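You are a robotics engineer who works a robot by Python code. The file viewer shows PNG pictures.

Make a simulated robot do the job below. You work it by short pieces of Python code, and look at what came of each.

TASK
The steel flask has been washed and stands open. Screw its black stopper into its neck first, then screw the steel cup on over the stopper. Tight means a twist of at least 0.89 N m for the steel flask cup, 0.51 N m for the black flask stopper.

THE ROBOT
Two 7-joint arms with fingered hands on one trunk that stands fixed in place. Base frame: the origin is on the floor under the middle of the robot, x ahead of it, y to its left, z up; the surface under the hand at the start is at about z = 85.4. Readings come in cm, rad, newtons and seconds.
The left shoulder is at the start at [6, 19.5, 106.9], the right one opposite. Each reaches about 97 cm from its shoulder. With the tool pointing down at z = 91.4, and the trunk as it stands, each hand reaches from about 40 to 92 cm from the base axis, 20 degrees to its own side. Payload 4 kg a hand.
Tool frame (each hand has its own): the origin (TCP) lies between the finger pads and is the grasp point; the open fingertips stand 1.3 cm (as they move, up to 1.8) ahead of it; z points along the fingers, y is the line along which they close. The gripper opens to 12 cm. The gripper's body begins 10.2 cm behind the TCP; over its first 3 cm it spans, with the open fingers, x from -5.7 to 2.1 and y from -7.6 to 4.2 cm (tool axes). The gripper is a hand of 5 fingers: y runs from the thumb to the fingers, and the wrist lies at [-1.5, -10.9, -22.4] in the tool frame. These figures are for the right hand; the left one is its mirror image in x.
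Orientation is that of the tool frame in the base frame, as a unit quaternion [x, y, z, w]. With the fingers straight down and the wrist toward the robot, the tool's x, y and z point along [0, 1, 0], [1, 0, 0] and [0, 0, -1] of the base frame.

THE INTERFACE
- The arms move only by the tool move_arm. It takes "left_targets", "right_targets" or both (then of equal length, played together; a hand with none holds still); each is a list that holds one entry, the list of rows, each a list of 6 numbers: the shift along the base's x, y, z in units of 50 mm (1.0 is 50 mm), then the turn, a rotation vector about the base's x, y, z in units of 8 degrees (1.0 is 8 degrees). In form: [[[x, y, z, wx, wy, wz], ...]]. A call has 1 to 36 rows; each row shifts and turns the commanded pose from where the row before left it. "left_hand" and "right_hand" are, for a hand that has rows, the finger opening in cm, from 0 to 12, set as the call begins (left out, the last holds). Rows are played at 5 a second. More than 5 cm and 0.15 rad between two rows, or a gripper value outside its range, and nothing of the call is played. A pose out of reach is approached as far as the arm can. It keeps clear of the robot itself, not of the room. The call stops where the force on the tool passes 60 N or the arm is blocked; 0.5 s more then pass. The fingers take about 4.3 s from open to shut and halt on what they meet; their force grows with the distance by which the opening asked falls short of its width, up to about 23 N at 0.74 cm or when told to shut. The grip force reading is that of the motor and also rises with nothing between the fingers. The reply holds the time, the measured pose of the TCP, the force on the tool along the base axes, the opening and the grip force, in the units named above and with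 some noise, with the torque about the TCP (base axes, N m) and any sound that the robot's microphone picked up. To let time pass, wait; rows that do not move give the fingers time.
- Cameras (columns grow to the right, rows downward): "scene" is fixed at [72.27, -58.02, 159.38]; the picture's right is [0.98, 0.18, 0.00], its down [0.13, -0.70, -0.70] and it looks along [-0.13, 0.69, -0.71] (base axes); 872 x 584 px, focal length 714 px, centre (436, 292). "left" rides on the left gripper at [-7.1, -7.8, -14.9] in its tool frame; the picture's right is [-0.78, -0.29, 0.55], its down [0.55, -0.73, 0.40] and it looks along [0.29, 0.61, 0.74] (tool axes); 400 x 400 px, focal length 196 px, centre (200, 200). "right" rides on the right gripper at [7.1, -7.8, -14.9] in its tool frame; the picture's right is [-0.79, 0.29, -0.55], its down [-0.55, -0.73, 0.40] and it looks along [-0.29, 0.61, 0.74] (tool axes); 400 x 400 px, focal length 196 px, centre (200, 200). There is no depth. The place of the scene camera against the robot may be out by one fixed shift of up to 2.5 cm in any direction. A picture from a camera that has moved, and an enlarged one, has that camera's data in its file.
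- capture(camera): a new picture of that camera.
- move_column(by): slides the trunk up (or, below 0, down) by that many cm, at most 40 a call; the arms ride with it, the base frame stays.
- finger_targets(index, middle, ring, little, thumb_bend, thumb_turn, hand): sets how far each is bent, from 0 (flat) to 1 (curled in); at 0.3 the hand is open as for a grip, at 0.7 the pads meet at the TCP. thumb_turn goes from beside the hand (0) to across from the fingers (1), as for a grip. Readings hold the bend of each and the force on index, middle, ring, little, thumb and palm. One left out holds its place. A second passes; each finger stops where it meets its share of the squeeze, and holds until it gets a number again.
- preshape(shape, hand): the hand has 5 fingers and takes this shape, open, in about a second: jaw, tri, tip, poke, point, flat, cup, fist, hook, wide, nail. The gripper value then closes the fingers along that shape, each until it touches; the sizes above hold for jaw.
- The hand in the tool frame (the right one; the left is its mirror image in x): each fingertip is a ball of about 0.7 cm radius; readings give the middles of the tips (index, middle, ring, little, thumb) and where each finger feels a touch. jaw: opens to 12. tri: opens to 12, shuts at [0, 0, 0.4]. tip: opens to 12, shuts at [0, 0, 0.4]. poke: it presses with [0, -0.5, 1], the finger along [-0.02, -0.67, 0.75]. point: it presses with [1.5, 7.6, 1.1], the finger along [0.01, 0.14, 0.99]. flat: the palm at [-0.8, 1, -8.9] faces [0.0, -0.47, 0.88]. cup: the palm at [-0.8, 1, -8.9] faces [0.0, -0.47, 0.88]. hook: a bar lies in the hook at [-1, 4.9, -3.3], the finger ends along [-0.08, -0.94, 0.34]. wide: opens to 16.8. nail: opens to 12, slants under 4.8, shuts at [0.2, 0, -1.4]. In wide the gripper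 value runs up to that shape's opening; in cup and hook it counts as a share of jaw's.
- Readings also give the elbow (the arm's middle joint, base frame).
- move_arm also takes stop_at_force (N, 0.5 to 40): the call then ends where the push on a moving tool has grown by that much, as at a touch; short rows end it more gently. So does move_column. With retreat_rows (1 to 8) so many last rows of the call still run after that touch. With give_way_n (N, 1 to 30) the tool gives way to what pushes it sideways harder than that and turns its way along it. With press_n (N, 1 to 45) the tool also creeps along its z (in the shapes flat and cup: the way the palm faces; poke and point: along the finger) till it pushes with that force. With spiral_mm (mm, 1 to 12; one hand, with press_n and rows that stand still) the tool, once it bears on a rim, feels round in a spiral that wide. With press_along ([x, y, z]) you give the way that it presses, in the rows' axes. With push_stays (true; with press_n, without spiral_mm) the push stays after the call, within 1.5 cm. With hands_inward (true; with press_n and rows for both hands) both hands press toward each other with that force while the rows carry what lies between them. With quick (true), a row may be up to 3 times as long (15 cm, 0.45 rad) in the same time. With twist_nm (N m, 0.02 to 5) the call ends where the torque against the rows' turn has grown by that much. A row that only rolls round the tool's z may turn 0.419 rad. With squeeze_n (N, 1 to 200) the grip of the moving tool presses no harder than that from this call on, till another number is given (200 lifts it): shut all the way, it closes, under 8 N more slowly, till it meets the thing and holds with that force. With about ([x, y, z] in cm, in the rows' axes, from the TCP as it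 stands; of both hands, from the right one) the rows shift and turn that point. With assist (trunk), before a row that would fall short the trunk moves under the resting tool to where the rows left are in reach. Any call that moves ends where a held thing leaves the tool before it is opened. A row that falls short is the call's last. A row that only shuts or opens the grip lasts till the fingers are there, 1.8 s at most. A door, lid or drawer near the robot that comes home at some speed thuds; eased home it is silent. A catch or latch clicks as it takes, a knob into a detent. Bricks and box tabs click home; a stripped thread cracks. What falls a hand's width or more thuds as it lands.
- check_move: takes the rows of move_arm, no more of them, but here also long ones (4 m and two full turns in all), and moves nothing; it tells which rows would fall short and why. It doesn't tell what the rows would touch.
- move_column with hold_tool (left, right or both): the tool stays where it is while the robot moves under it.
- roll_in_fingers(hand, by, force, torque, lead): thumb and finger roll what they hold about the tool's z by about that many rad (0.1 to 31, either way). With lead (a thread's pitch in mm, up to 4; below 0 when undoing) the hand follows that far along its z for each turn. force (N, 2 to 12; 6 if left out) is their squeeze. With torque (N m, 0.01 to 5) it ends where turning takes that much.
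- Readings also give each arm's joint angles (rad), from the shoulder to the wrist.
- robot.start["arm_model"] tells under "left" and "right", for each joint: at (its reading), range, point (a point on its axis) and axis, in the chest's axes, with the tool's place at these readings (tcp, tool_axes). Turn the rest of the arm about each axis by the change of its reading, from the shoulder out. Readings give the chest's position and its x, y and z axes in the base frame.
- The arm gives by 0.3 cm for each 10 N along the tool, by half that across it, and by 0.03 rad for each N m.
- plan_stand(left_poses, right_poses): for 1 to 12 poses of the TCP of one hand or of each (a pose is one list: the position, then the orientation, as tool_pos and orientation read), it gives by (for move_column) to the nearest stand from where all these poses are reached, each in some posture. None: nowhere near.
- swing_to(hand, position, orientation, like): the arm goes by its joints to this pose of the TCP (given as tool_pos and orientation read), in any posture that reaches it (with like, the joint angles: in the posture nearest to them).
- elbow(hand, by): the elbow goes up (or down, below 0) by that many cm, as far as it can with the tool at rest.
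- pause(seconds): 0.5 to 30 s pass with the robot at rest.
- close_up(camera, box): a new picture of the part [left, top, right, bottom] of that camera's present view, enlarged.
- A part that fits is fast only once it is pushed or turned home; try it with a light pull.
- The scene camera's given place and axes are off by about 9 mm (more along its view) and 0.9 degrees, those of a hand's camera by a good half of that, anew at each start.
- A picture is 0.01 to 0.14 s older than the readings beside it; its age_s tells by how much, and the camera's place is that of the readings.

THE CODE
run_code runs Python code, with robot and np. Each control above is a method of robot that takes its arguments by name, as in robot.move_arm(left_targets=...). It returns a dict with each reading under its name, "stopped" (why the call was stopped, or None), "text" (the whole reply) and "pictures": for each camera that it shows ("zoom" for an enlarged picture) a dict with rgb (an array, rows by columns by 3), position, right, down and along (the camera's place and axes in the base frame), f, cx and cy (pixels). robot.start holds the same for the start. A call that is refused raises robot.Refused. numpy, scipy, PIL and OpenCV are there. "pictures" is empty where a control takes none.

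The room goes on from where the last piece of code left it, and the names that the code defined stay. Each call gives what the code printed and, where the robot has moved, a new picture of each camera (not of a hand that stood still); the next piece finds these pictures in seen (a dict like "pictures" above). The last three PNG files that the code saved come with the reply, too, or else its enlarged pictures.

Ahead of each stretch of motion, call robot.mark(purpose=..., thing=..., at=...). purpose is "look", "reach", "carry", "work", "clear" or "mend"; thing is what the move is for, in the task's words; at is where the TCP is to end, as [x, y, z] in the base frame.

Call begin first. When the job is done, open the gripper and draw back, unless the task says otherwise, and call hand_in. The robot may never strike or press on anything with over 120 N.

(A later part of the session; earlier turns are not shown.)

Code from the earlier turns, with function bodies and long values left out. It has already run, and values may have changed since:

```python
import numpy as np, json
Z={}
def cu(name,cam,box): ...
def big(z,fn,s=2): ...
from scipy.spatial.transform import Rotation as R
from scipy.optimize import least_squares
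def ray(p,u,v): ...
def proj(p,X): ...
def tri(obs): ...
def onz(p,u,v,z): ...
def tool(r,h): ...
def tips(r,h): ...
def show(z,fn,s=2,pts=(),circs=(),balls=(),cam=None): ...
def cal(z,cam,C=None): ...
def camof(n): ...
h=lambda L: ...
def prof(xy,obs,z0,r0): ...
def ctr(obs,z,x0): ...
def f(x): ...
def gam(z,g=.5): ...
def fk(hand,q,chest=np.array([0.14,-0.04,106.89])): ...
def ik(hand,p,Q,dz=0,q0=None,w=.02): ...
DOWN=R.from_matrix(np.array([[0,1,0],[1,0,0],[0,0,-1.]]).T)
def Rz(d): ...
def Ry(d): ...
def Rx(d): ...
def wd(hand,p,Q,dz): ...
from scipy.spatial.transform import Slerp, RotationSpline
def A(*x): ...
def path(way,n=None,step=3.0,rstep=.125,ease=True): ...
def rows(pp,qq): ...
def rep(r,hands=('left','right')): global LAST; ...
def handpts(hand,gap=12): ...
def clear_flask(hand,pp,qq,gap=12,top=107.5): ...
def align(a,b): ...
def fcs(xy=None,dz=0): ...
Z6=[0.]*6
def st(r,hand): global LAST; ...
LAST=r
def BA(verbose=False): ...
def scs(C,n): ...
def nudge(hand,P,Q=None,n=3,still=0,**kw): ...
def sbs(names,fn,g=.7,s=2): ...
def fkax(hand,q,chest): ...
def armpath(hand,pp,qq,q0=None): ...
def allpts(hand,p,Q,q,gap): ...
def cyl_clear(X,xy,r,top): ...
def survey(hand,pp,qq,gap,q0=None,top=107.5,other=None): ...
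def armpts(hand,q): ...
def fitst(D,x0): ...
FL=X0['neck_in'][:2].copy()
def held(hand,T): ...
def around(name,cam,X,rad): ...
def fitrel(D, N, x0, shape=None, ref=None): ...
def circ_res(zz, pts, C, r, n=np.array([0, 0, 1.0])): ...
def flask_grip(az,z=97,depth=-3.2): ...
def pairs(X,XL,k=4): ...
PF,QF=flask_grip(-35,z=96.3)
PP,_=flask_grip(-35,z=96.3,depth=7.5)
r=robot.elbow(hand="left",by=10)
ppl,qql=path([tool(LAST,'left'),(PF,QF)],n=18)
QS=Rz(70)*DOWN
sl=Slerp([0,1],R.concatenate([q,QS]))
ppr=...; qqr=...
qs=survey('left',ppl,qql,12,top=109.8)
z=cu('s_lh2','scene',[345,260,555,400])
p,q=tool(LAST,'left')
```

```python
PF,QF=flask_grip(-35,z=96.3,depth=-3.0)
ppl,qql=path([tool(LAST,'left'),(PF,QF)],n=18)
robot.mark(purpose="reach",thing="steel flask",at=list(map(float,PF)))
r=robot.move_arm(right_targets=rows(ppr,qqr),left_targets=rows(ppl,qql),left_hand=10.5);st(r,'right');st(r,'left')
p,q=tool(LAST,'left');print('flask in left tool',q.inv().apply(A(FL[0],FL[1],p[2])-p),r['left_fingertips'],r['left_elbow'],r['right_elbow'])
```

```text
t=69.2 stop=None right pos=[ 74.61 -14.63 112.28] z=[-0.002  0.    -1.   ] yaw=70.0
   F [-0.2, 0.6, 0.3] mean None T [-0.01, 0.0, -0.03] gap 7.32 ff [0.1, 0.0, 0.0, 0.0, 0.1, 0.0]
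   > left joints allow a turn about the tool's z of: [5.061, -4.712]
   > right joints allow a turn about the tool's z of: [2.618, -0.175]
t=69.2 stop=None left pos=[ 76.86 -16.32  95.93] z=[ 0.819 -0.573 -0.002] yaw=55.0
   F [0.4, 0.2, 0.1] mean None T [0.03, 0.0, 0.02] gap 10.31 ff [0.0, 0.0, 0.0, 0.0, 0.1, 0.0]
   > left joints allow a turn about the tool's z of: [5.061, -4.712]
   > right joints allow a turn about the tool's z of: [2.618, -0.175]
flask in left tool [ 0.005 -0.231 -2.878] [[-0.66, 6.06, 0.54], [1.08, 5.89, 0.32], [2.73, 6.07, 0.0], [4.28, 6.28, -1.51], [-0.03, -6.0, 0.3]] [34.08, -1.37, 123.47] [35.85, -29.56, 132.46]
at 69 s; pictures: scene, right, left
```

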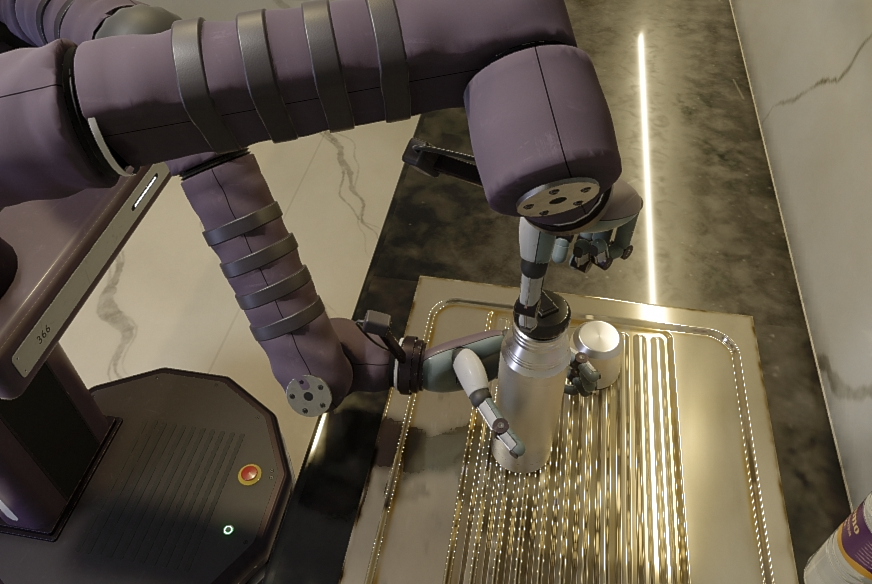

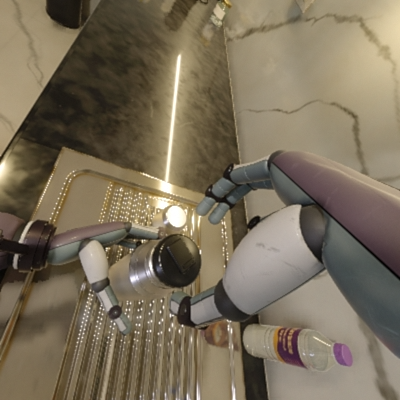

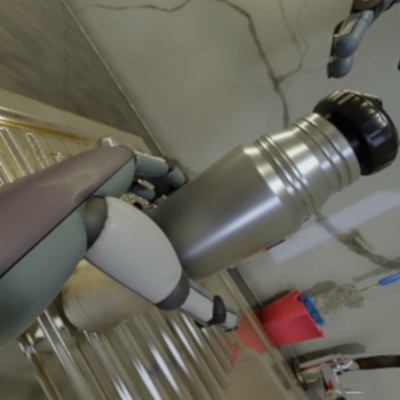

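```python
def look(tag,z=104,rad=9,extra=()):
    for nm,cam,fn,s in(('s_'+tag,'scene','a.png',1),('r_'+tag,'right','b.png',2),('l_'+tag,'left','c.png',2)):
        zz=cu(nm,cam,[460,275,620,485]) if cam=='scene' else around(nm,cam,A(FL[0],FL[1],z),rad)
        show(gam(zz,.8),fn,s,circs=[fcs()[i] for i in(1,5,7)]+list(extra),cam=cam)
r=robot.move_arm(left_targets=[[Z6]*14],left_hand=0,squeeze_n=14);st(r,'left');print(r['left_fingertips'],r.get('left_touch'),r['left_bend'])
look('h1')
```

```text
t=75.7 stop=None left pos=[ 76.86 -16.34  95.94] z=[ 0.819 -0.573  0.001] yaw=55.0
   F [0.0, -0.7, 0.0] mean [0.19, -0.4, 0.01] T [-0.04, -0.02, 0.0] gap 2.81 ff [10.7, 5.6, 1.8, 0.8, 19.2, 0.0]
   > left joints allow a turn about the tool's z of: [5.061, -4.712]
[[-0.62, 1.53, 0.4], [1.03, 0.78, 0.53], [2.64, 1.96, 0.06], [4.26, 3.14, -1.48], [-0.14, -3.28, 0.43]] [[-0.78, 2.92, -2.1], [1.1, 1.51, -0.37], [2.71, 1.6, -0.44], [4.18, 2.69, -1.71], [-0.02, -3.61, -2.77]] [0.65, 0.69, 0.62, 0.56, 0.55, 1.0]
at 76 s; pictures: scene, left, a.png, b.png, c.png
```

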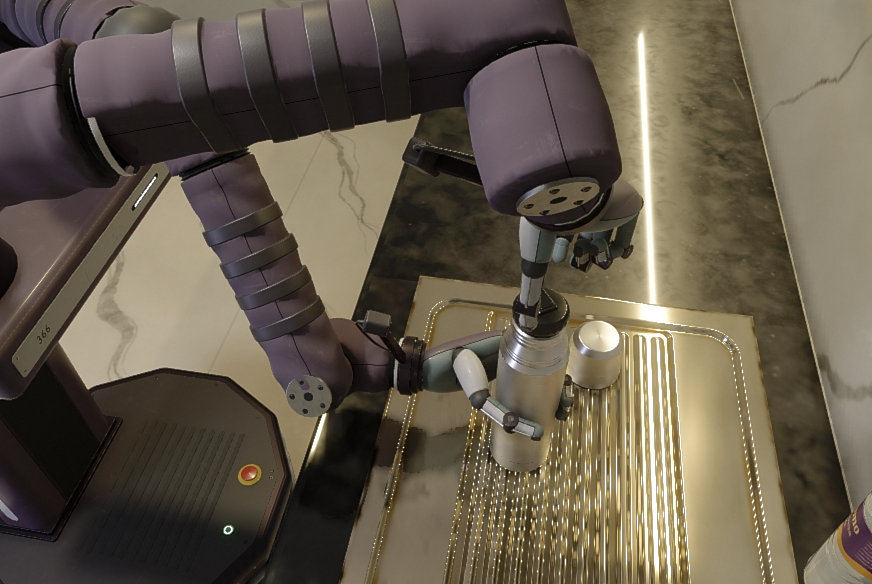

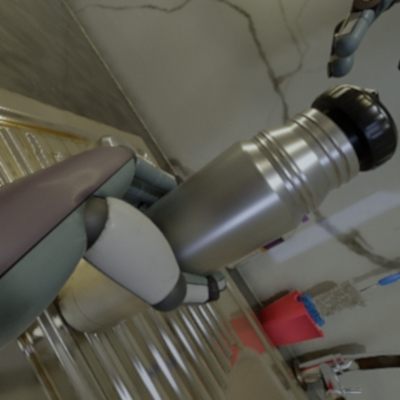

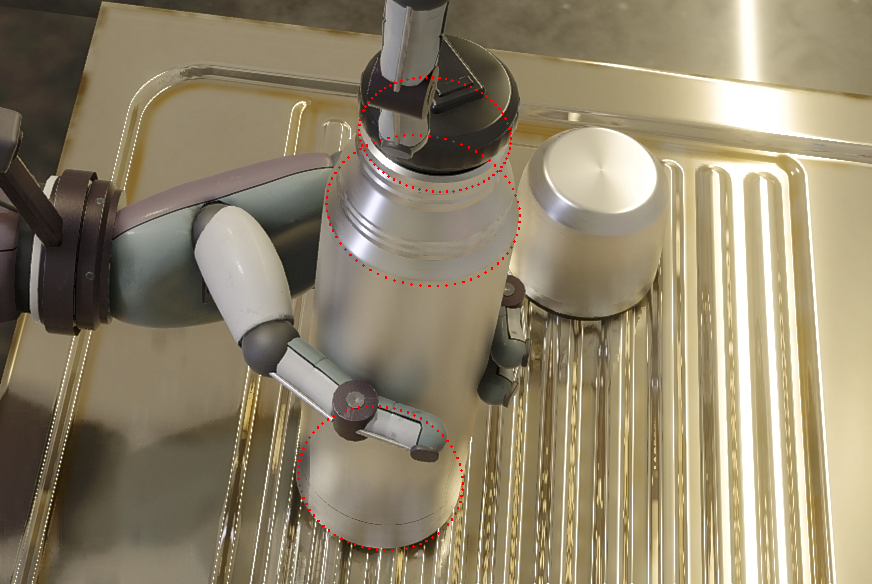

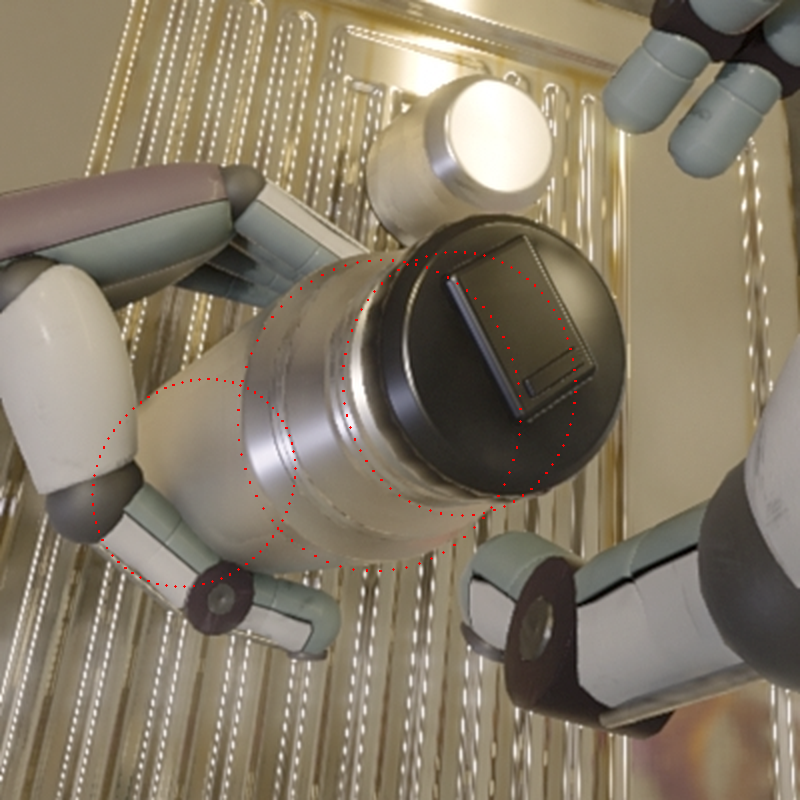

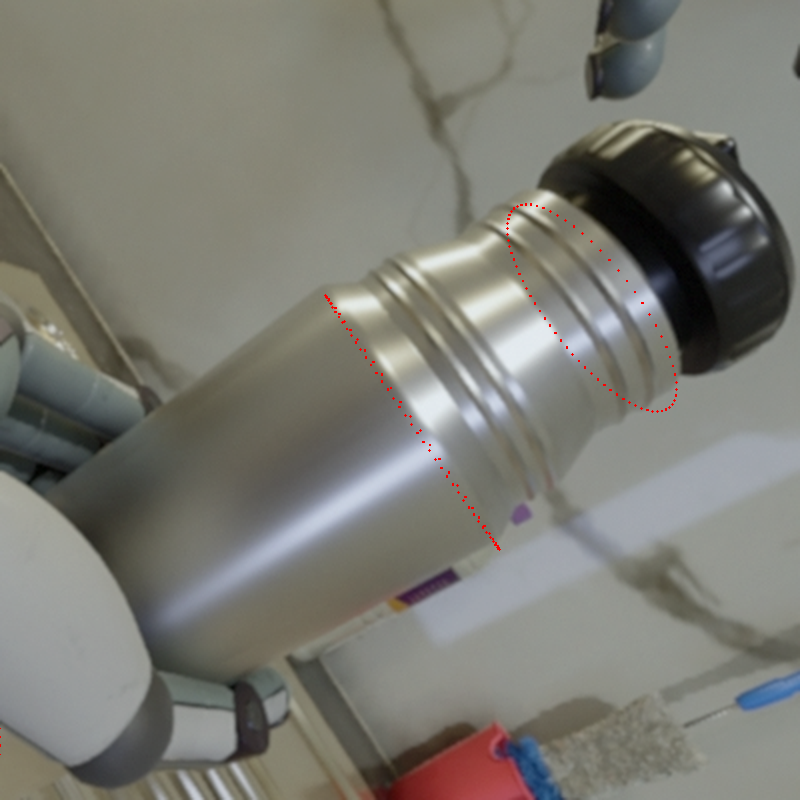

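```python
AX=A(74.33,-14.70)
robot.mark(purpose="reach",thing="black flask stopper",at=[float(AX[0]),float(AX[1]),109.05])
p,q=tool(LAST,'right');pp,qq=path([(p,q),(A(AX[0],AX[1],109.05),Rz(72)*DOWN)],n=6)
r=robot.move_arm(right_targets=rows(pp,qq),left_targets=[[Z6]*6],right_hand=6.7,left_hand=0,squeeze_n=200);st(r,'left');print(r.get('left_touch'));st(r,'right')
def fitflask(N,x0=None):
    # N: {pic:[(z,r,pts)]}; axis through the foot, top free
    def f(x):
        r=[[.05*x[2],.05*(x[3]-FL[0]),.05*(x[4]-FL[1])]];T=A(x[0],x[1],107.5+x[2]);B=A(x[3],x[4],85.43+x[2]);n=(T-B)/np.linalg.norm(T-B)
        for nm,L in N.items():
            for zz,rr,pts in L:r.append(circ_res(cal(Z[nm],camof(nm)),pts,T+n*(zz-107.5),rr,n))
        return np.concatenate(r)
    s=least_squares(f,[FL[0],FL[1],0,FL[0],FL[1]]);print('flask top',s.x[:2],'dz',s.x[2].round(2),'foot',s.x[3:],'maxres',np.abs(s.fun).max().round(2));return s.x
def top3(tag,z=107,rad=5,extra=()):
    for nm,cam,fn,s in(('s_'+tag,'scene','a.png',1),('r_'+tag,'right','b.png',2),('l_'+tag,'left','c.png',2)):
        zz=cu(nm,cam,[225,65,400,240]) if cam=='left' else around(nm,cam,A(FL[0],FL[1],z),rad)
        show(gam(zz,.8),fn,s,circs=[fcs(AX)[i] for i in(1,5)]+list(extra),cam=cam)
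top3('h2',extra=[(A(AX[0],AX[1],109.05),2.6)])
```

```text
t=77.6 stop=None left pos=[ 76.87 -16.33  95.93] z=[ 0.818 -0.576  0.002] yaw=54.8
   F [0.0, -0.6, 0.6] mean None T [-0.05, -0.04, -0.03] gap 2.66 ff [16.1, 6.4, 3.2, 1.9, 27.7, 0.1]
   > left joints allow a turn about the tool's z of: [5.061, -4.712]
   > right joints allow a turn about the tool's z of: [2.618, -0.175]
[[-0.89, 2.88, -2.05], [1.18, 1.47, -0.48], [2.87, 1.54, -0.42], [4.2, 2.64, -1.67], [-0.03, -3.51, -2.84]]
t=77.6 stop=None right pos=[ 74.21 -14.84 109.15] z=[ 0.005  0.005 -1.   ] yaw=71.9
   F [-0.2, 0.4, -0.3] mean None T [0.0, 0.0, -0.02] gap 6.48 ff [0.0, 0.1, 0.0, 0.1, 0.0, 0.0]
   > left joints allow a turn about the tool's z of: [5.061, -4.712]
   > right joints allow a turn about the tool's z of: [2.618, -0.175]
at 78 s; pictures: scene, right, a.png, b.png, c.png
```

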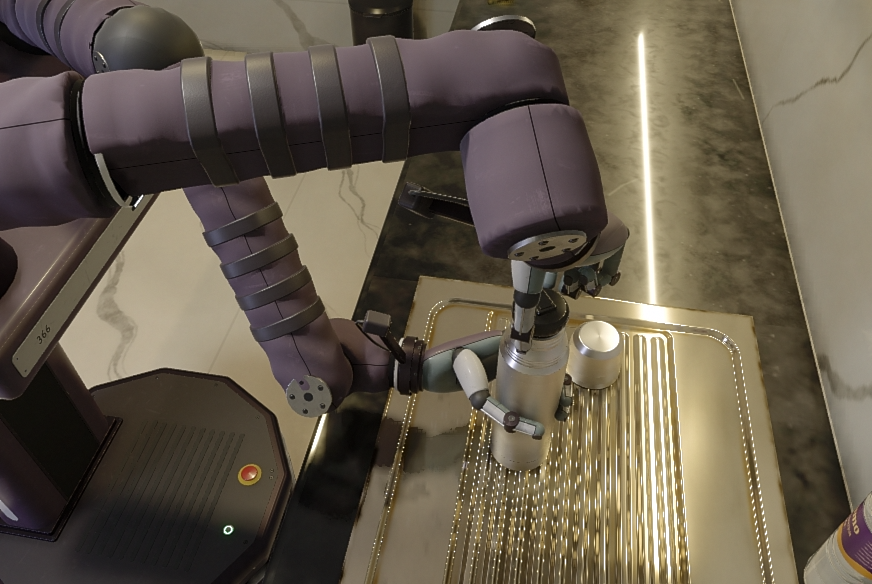

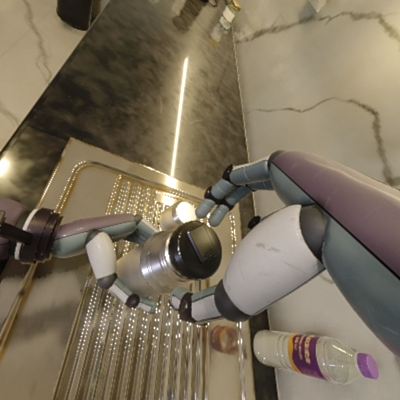

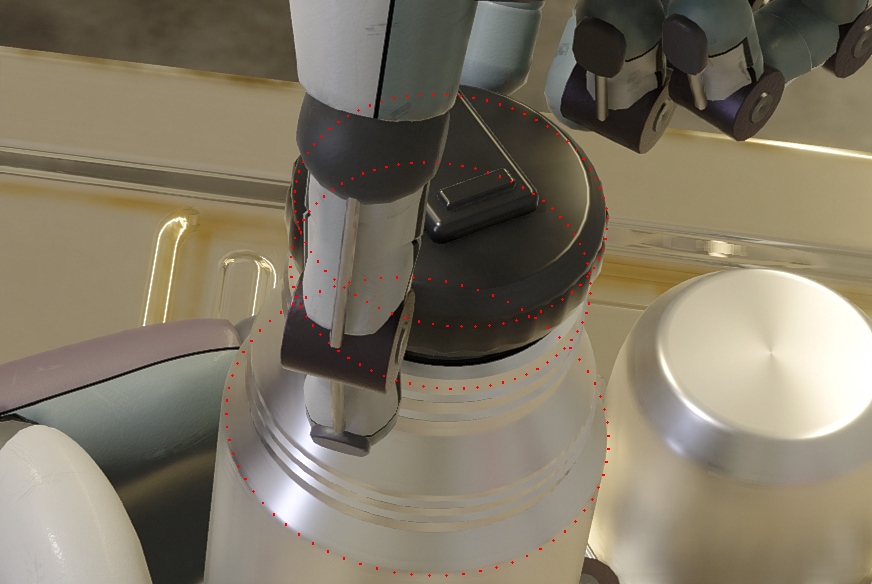

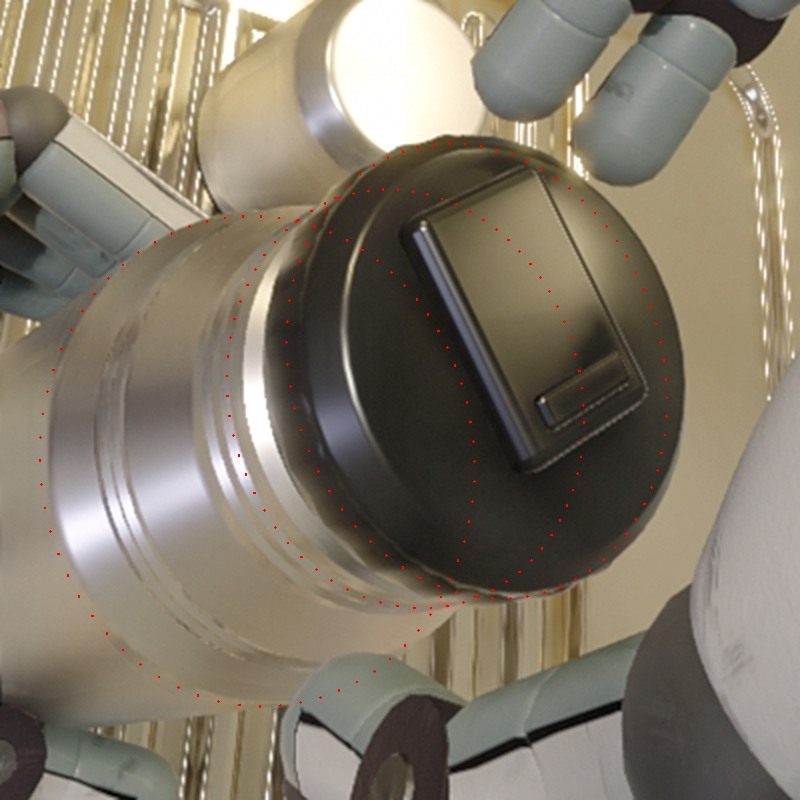

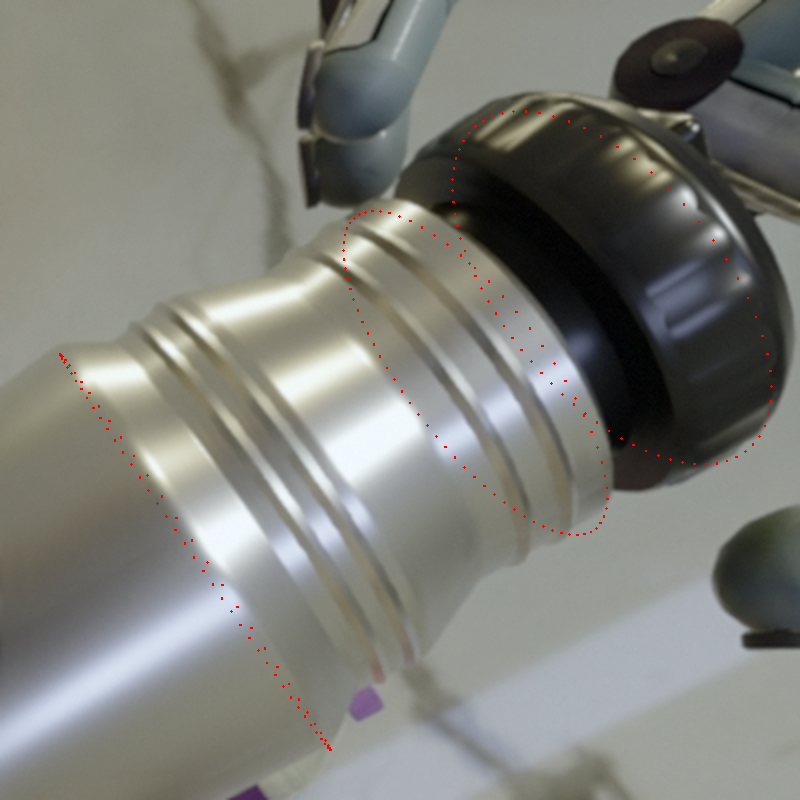

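```python
AX=A(74.3,-14.68)
robot.mark(purpose="work",thing="black flask stopper",at=[float(AX[0]),float(AX[1]),108.7])
r=nudge('right',A(AX[0],AX[1],109.12),Rz(72)*DOWN,n=1,still=4,right_hand=0,squeeze_n=13);print(r.get('right_touch'));st(r,'left')
def turn_rows(deg,step):
    n=int(np.ceil(abs(deg)/step))+1;v=np.ones(n);v[0]=v[-1]=.5
    return [[0,0,0,0,0,float(deg*x/v.sum()/8)] for x in v]
def yaw(r=None,hand='right'):
    y=tool(r or LAST,hand)[1].apply([0,1,0]);return float(np.degrees(np.arctan2(y[1],y[0])))
for end in(-85,-75):print(end,robot.check_move(right_targets=[turn_rows(end-yaw(),8)])['text'].split('\n')[0])
```

```text
t=79.3 stop=None right pos=[ 74.24 -14.64 109.06] z=[-0.007 -0.005 -1.   ] yaw=71.9
   F [-0.3, -0.4, 0.9] mean [0.28, 0.49, 0.15] T [0.0, -0.02, -0.05] gap 4.43 ff [6.5, 6.0, 0.1, 0.0, 11.7, 0.1]
   > right joints allow a turn about the tool's z of: [2.618, -0.349]
[[0.73, 2.39, 0.48], [-0.72, 2.29, 0.53], None, None, [0.08, -2.71, 0.4]]
t=79.3 stop=None left pos=[ 76.86 -16.34  95.94] z=[ 0.818 -0.576  0.002] yaw=54.8
   F [-0.2, -0.5, -0.3] mean [-0.16, -0.78, 0.02] T [-0.04, -0.06, 0.0] gap 2.66 ff [15.4, 6.2, 3.3, 2.2, 28.2, 0.0]
   > right joints allow a turn about the tool's z of: [2.618, -0.349]
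-85 every row is in reach
-75 every row is in reach
at 79 s; pictures: scene, right
```

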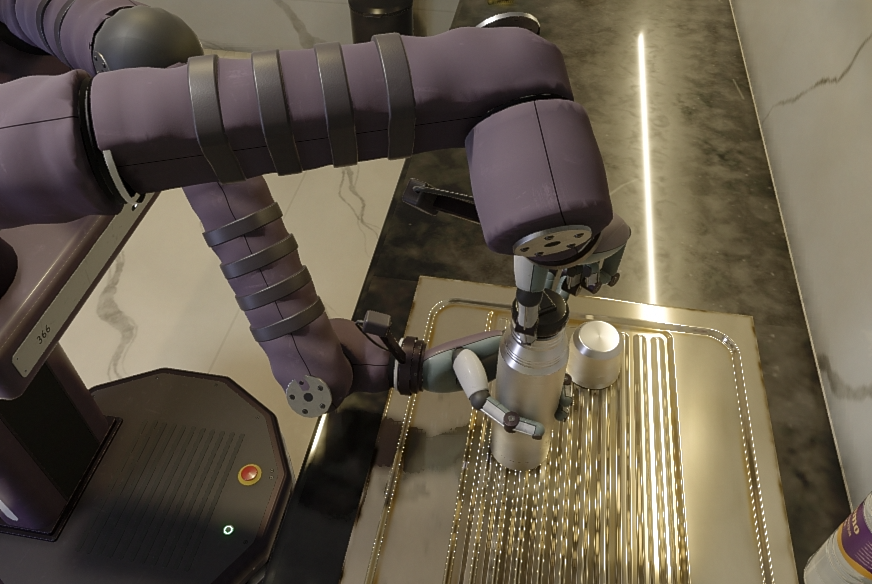

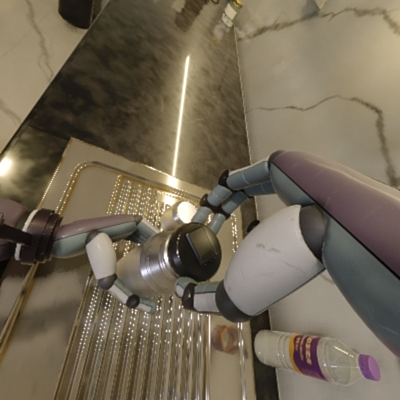

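```python
def gapview(tag,prev=None):
    cu('l_'+tag,'left',[225,65,400,240]);sbs(([prev] if prev else [])+['l_'+tag],'b.png',.8)
    show(gam(cu('s_'+tag,'scene',[480,265,600,385]),.8),'a.png',1)
r=robot.move_arm(right_targets=[turn_rows(-78-yaw(),7)],press_n=3,twist_nm=.25);st(r,'right');print(r.get('right_touch'),r['right_elbow']);st(r,'left')
gapview('t1','l_h2')
```

```text
t=84.4 stop=None right pos=[ 74.19 -14.65 108.78] z=[ 0.005  0.007 -1.   ] yaw=-78.1
   F [-1.3, -0.9, 2.0] mean None T [-0.03, 0.02, 0.09] gap 4.41 ff [6.4, 6.2, 0.0, 0.0, 12.4, 0.0]
   > right joints allow a turn about the tool's z of: [0.0, -2.793]
[[0.74, 2.31, 0.45], [-0.68, 2.32, 0.47], None, None, [0.02, -2.63, 0.35]] [33.73, -8.29, 135.14]
t=84.4 stop=None left pos=[ 77.02 -16.27  95.98] z=[ 0.817 -0.577  0.003] yaw=54.8
   F [2.5, 1.2, 0.0] mean None T [-0.06, -0.1, -0.17] gap 2.6 ff [15.6, 5.1, 4.8, 1.5, 23.4, 0.1]
   > right joints allow a turn about the tool's z of: [0.0, -2.793]
at 84 s; pictures: scene, right, b.png, a.png
```

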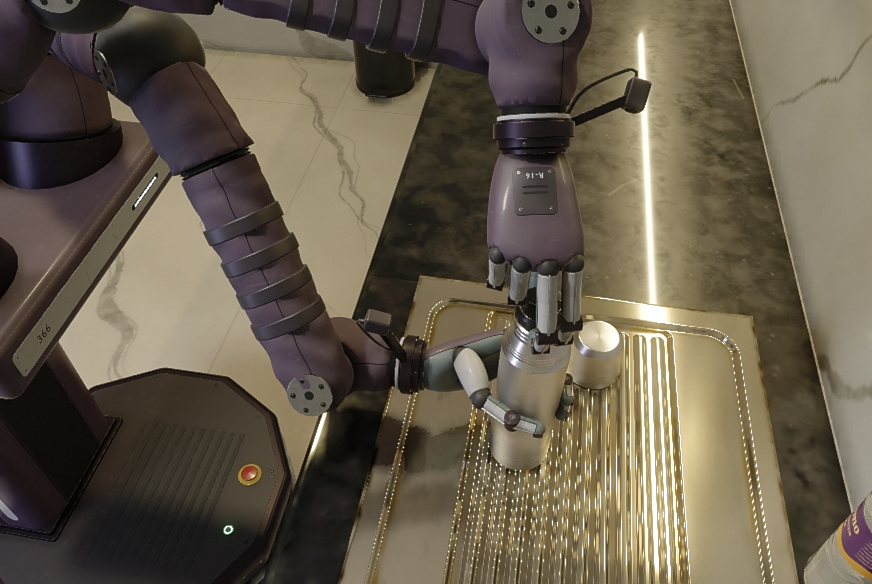

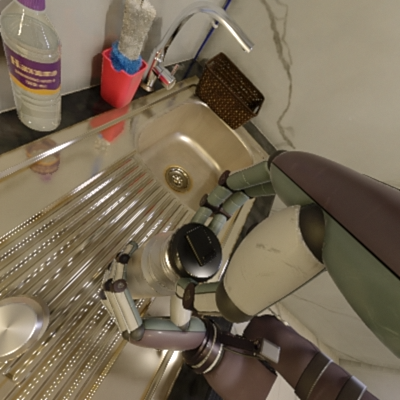

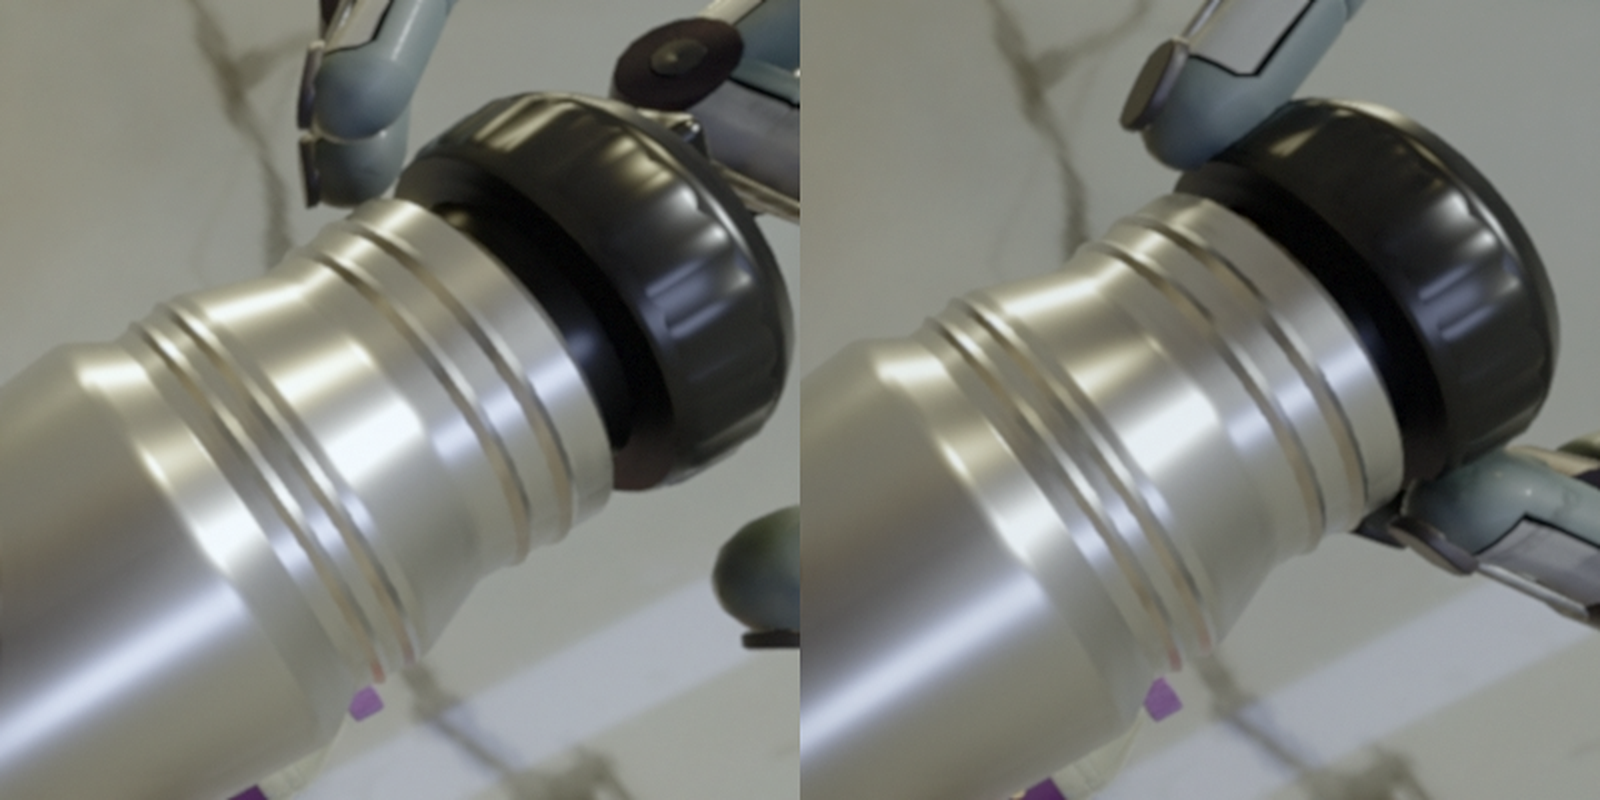

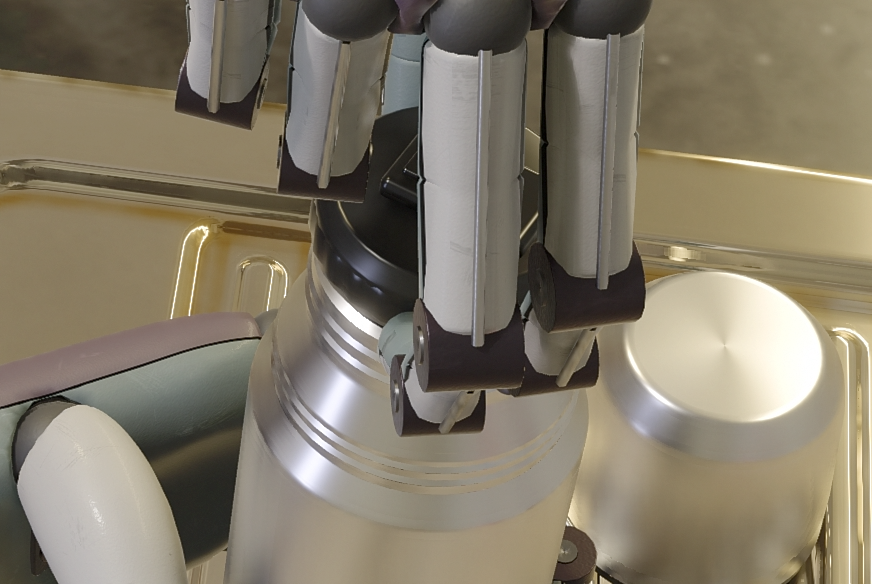

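```python
print(LAST['left_elbow'])
r=robot.move_arm(right_targets=[[Z6]*2+turn_rows(70-yaw(),12)],right_hand=6.6);st(r,'right');print(r['right_elbow']);st(r,'left')
top3('h3',extra=[(A(AX[0],AX[1],108.9),2.6)])
```

```text
[33.71, -1.26, 123.26]
t=88.9 stop=None right pos=[ 74.24 -14.67 108.79] z=[-0.007 -0.003 -1.   ] yaw=70.0
   F [0.2, -0.7, 0.3] mean None T [0.0, 0.0, -0.01] gap 6.66 ff [0.1, 0.0, 0.1, 0.1, 0.0, 0.0]
   > right joints allow a turn about the tool's z of: [2.443, -0.349]
[35.68, -30.29, 132.52]
t=88.9 stop=None left pos=[ 76.95 -16.44  95.86] z=[ 0.819 -0.573  0.   ] yaw=55.0
   F [0.3, 0.0, 0.6] mean None T [0.02, -0.09, -0.02] gap 2.63 ff [14.4, 5.1, 4.9, 1.8, 25.9, 0.1]
   > right joints allow a turn about the tool's z of: [2.443, -0.349]
at 89 s; pictures: scene, right, a.png, b.png, c.png
```

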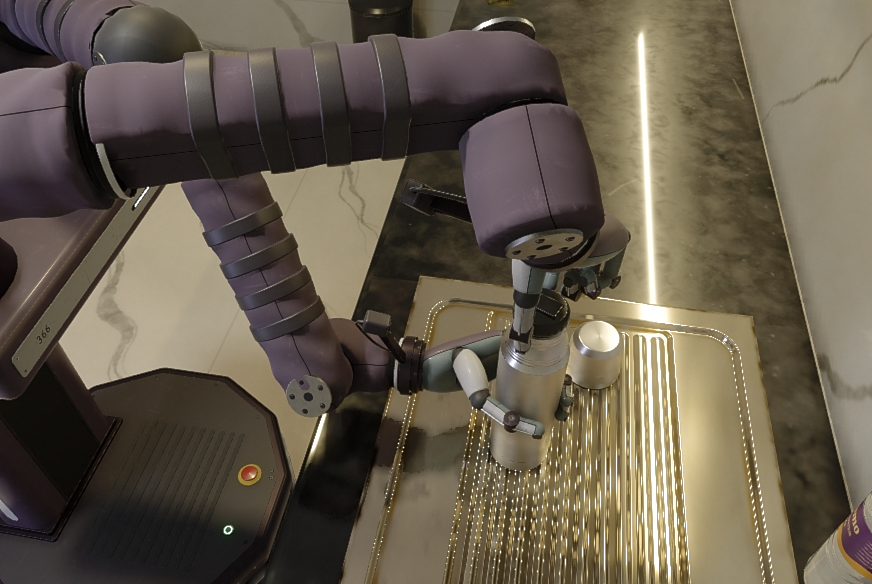

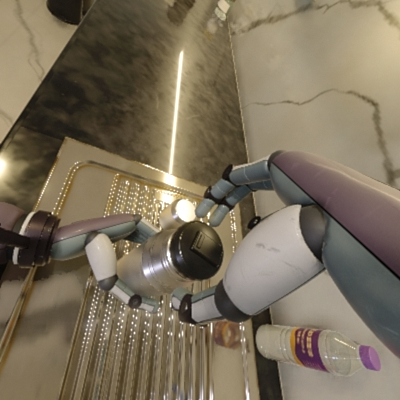

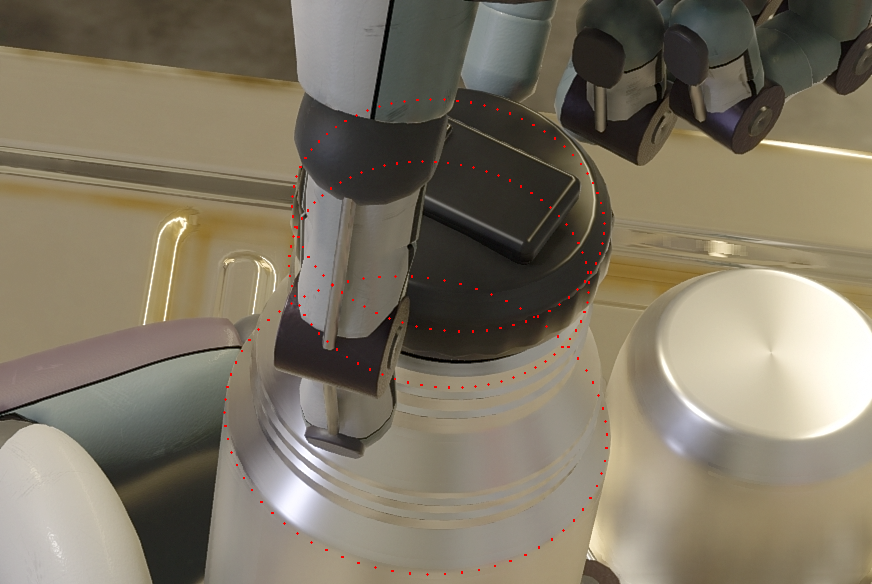

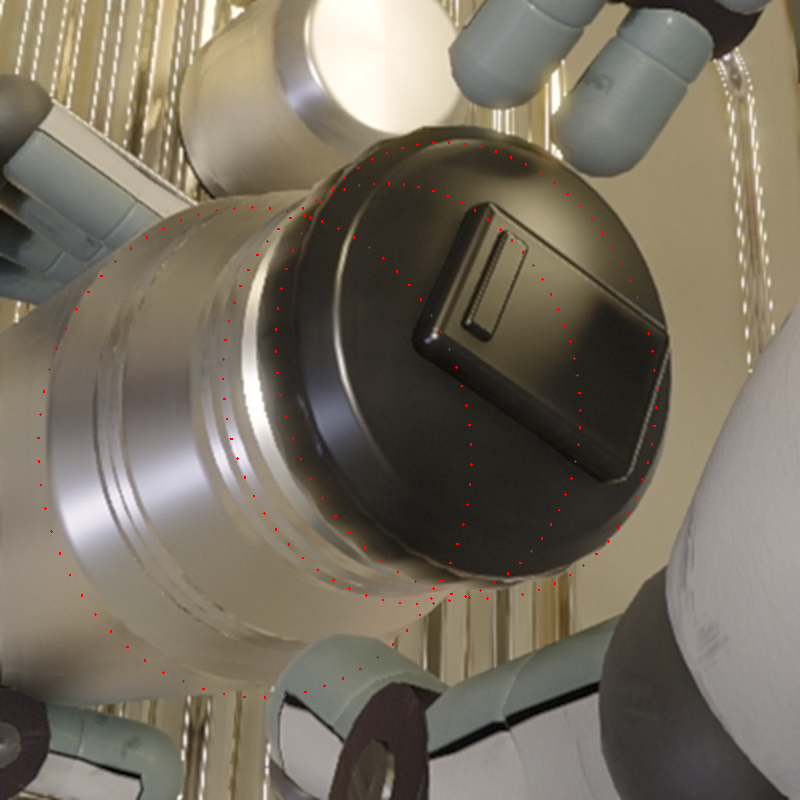

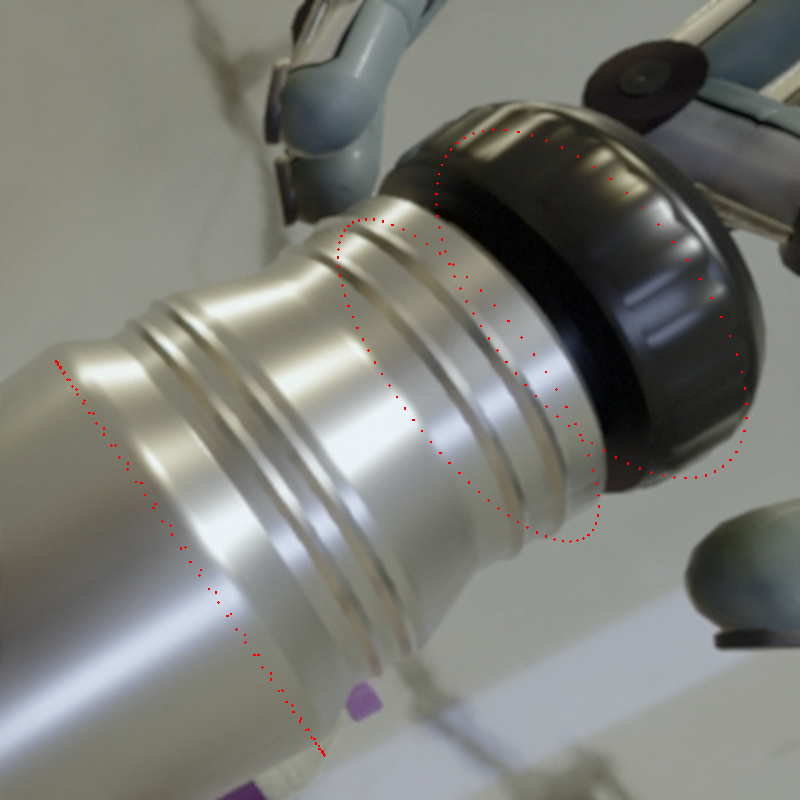

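```python
AX=A(74.35,-14.63)
r=nudge('right',A(AX[0],AX[1],108.92),Rz(70)*DOWN,n=1,still=4,right_hand=0,squeeze_n=20);print(r.get('right_touch'))
cu('r_g2','right',[130,180,270,320])
r=robot.move_arm(right_targets=[turn_rows(-66-yaw(),5.5)],press_n=3,twist_nm=.35);st(r,'right');print(r.get('right_touch'),r['right_elbow']);st(r,'left')
gapview('t2','l_h3');cu('r_t2','right',[130,180,270,320]);sbs(['r_g2','r_t2'],'c.png')
```

```text
t=90.6 stop=None right pos=[ 74.28 -14.66 108.91] z=[-0.002  0.    -1.   ] yaw=70.2
   F [0.3, 1.0, -0.5] mean [-0.07, 0.44, 0.01] T [-0.03, -0.01, 0.04] gap 4.31 ff [9.6, 9.8, 0.0, 0.0, 19.0, 0.0]
   > right joints allow a turn about the tool's z of: [2.443, -0.349]
[[0.68, 2.42, 0.56], [-0.73, 2.31, 0.48], None, None, [0.06, -2.72, 0.38]]
t=96.5 stop=None right pos=[ 74.43 -14.69 108.73] z=[ 0.  0. -1.] yaw=-66.2
   F [-2.4, -1.0, 2.9] mean None T [-0.02, 0.03, 0.06] gap 4.3 ff [9.8, 10.1, 0.0, 0.1, 19.7, 0.0]
   > right joints allow a turn about the tool's z of: [0.0, -2.618]
[[0.8, 2.23, 0.49], [-0.83, 2.26, 0.52], None, None, [0.15, -2.74, 0.42]] [31.96, -8.02, 137.05]
t=96.5 stop=None left pos=[ 77.02 -16.43  95.94] z=[ 0.817 -0.577  0.003] yaw=54.8
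   F [3.7, 0.9, 0.1] mean None T [-0.09, -0.07, -0.11] gap 2.59 ff [15.5, 5.0, 4.7, 2.7, 23.9, 0.0]
   > right joints allow a turn about the tool's z of: [0.0, -2.618]
at 97 s; pictures: scene, right, b.png, a.png, c.png
```

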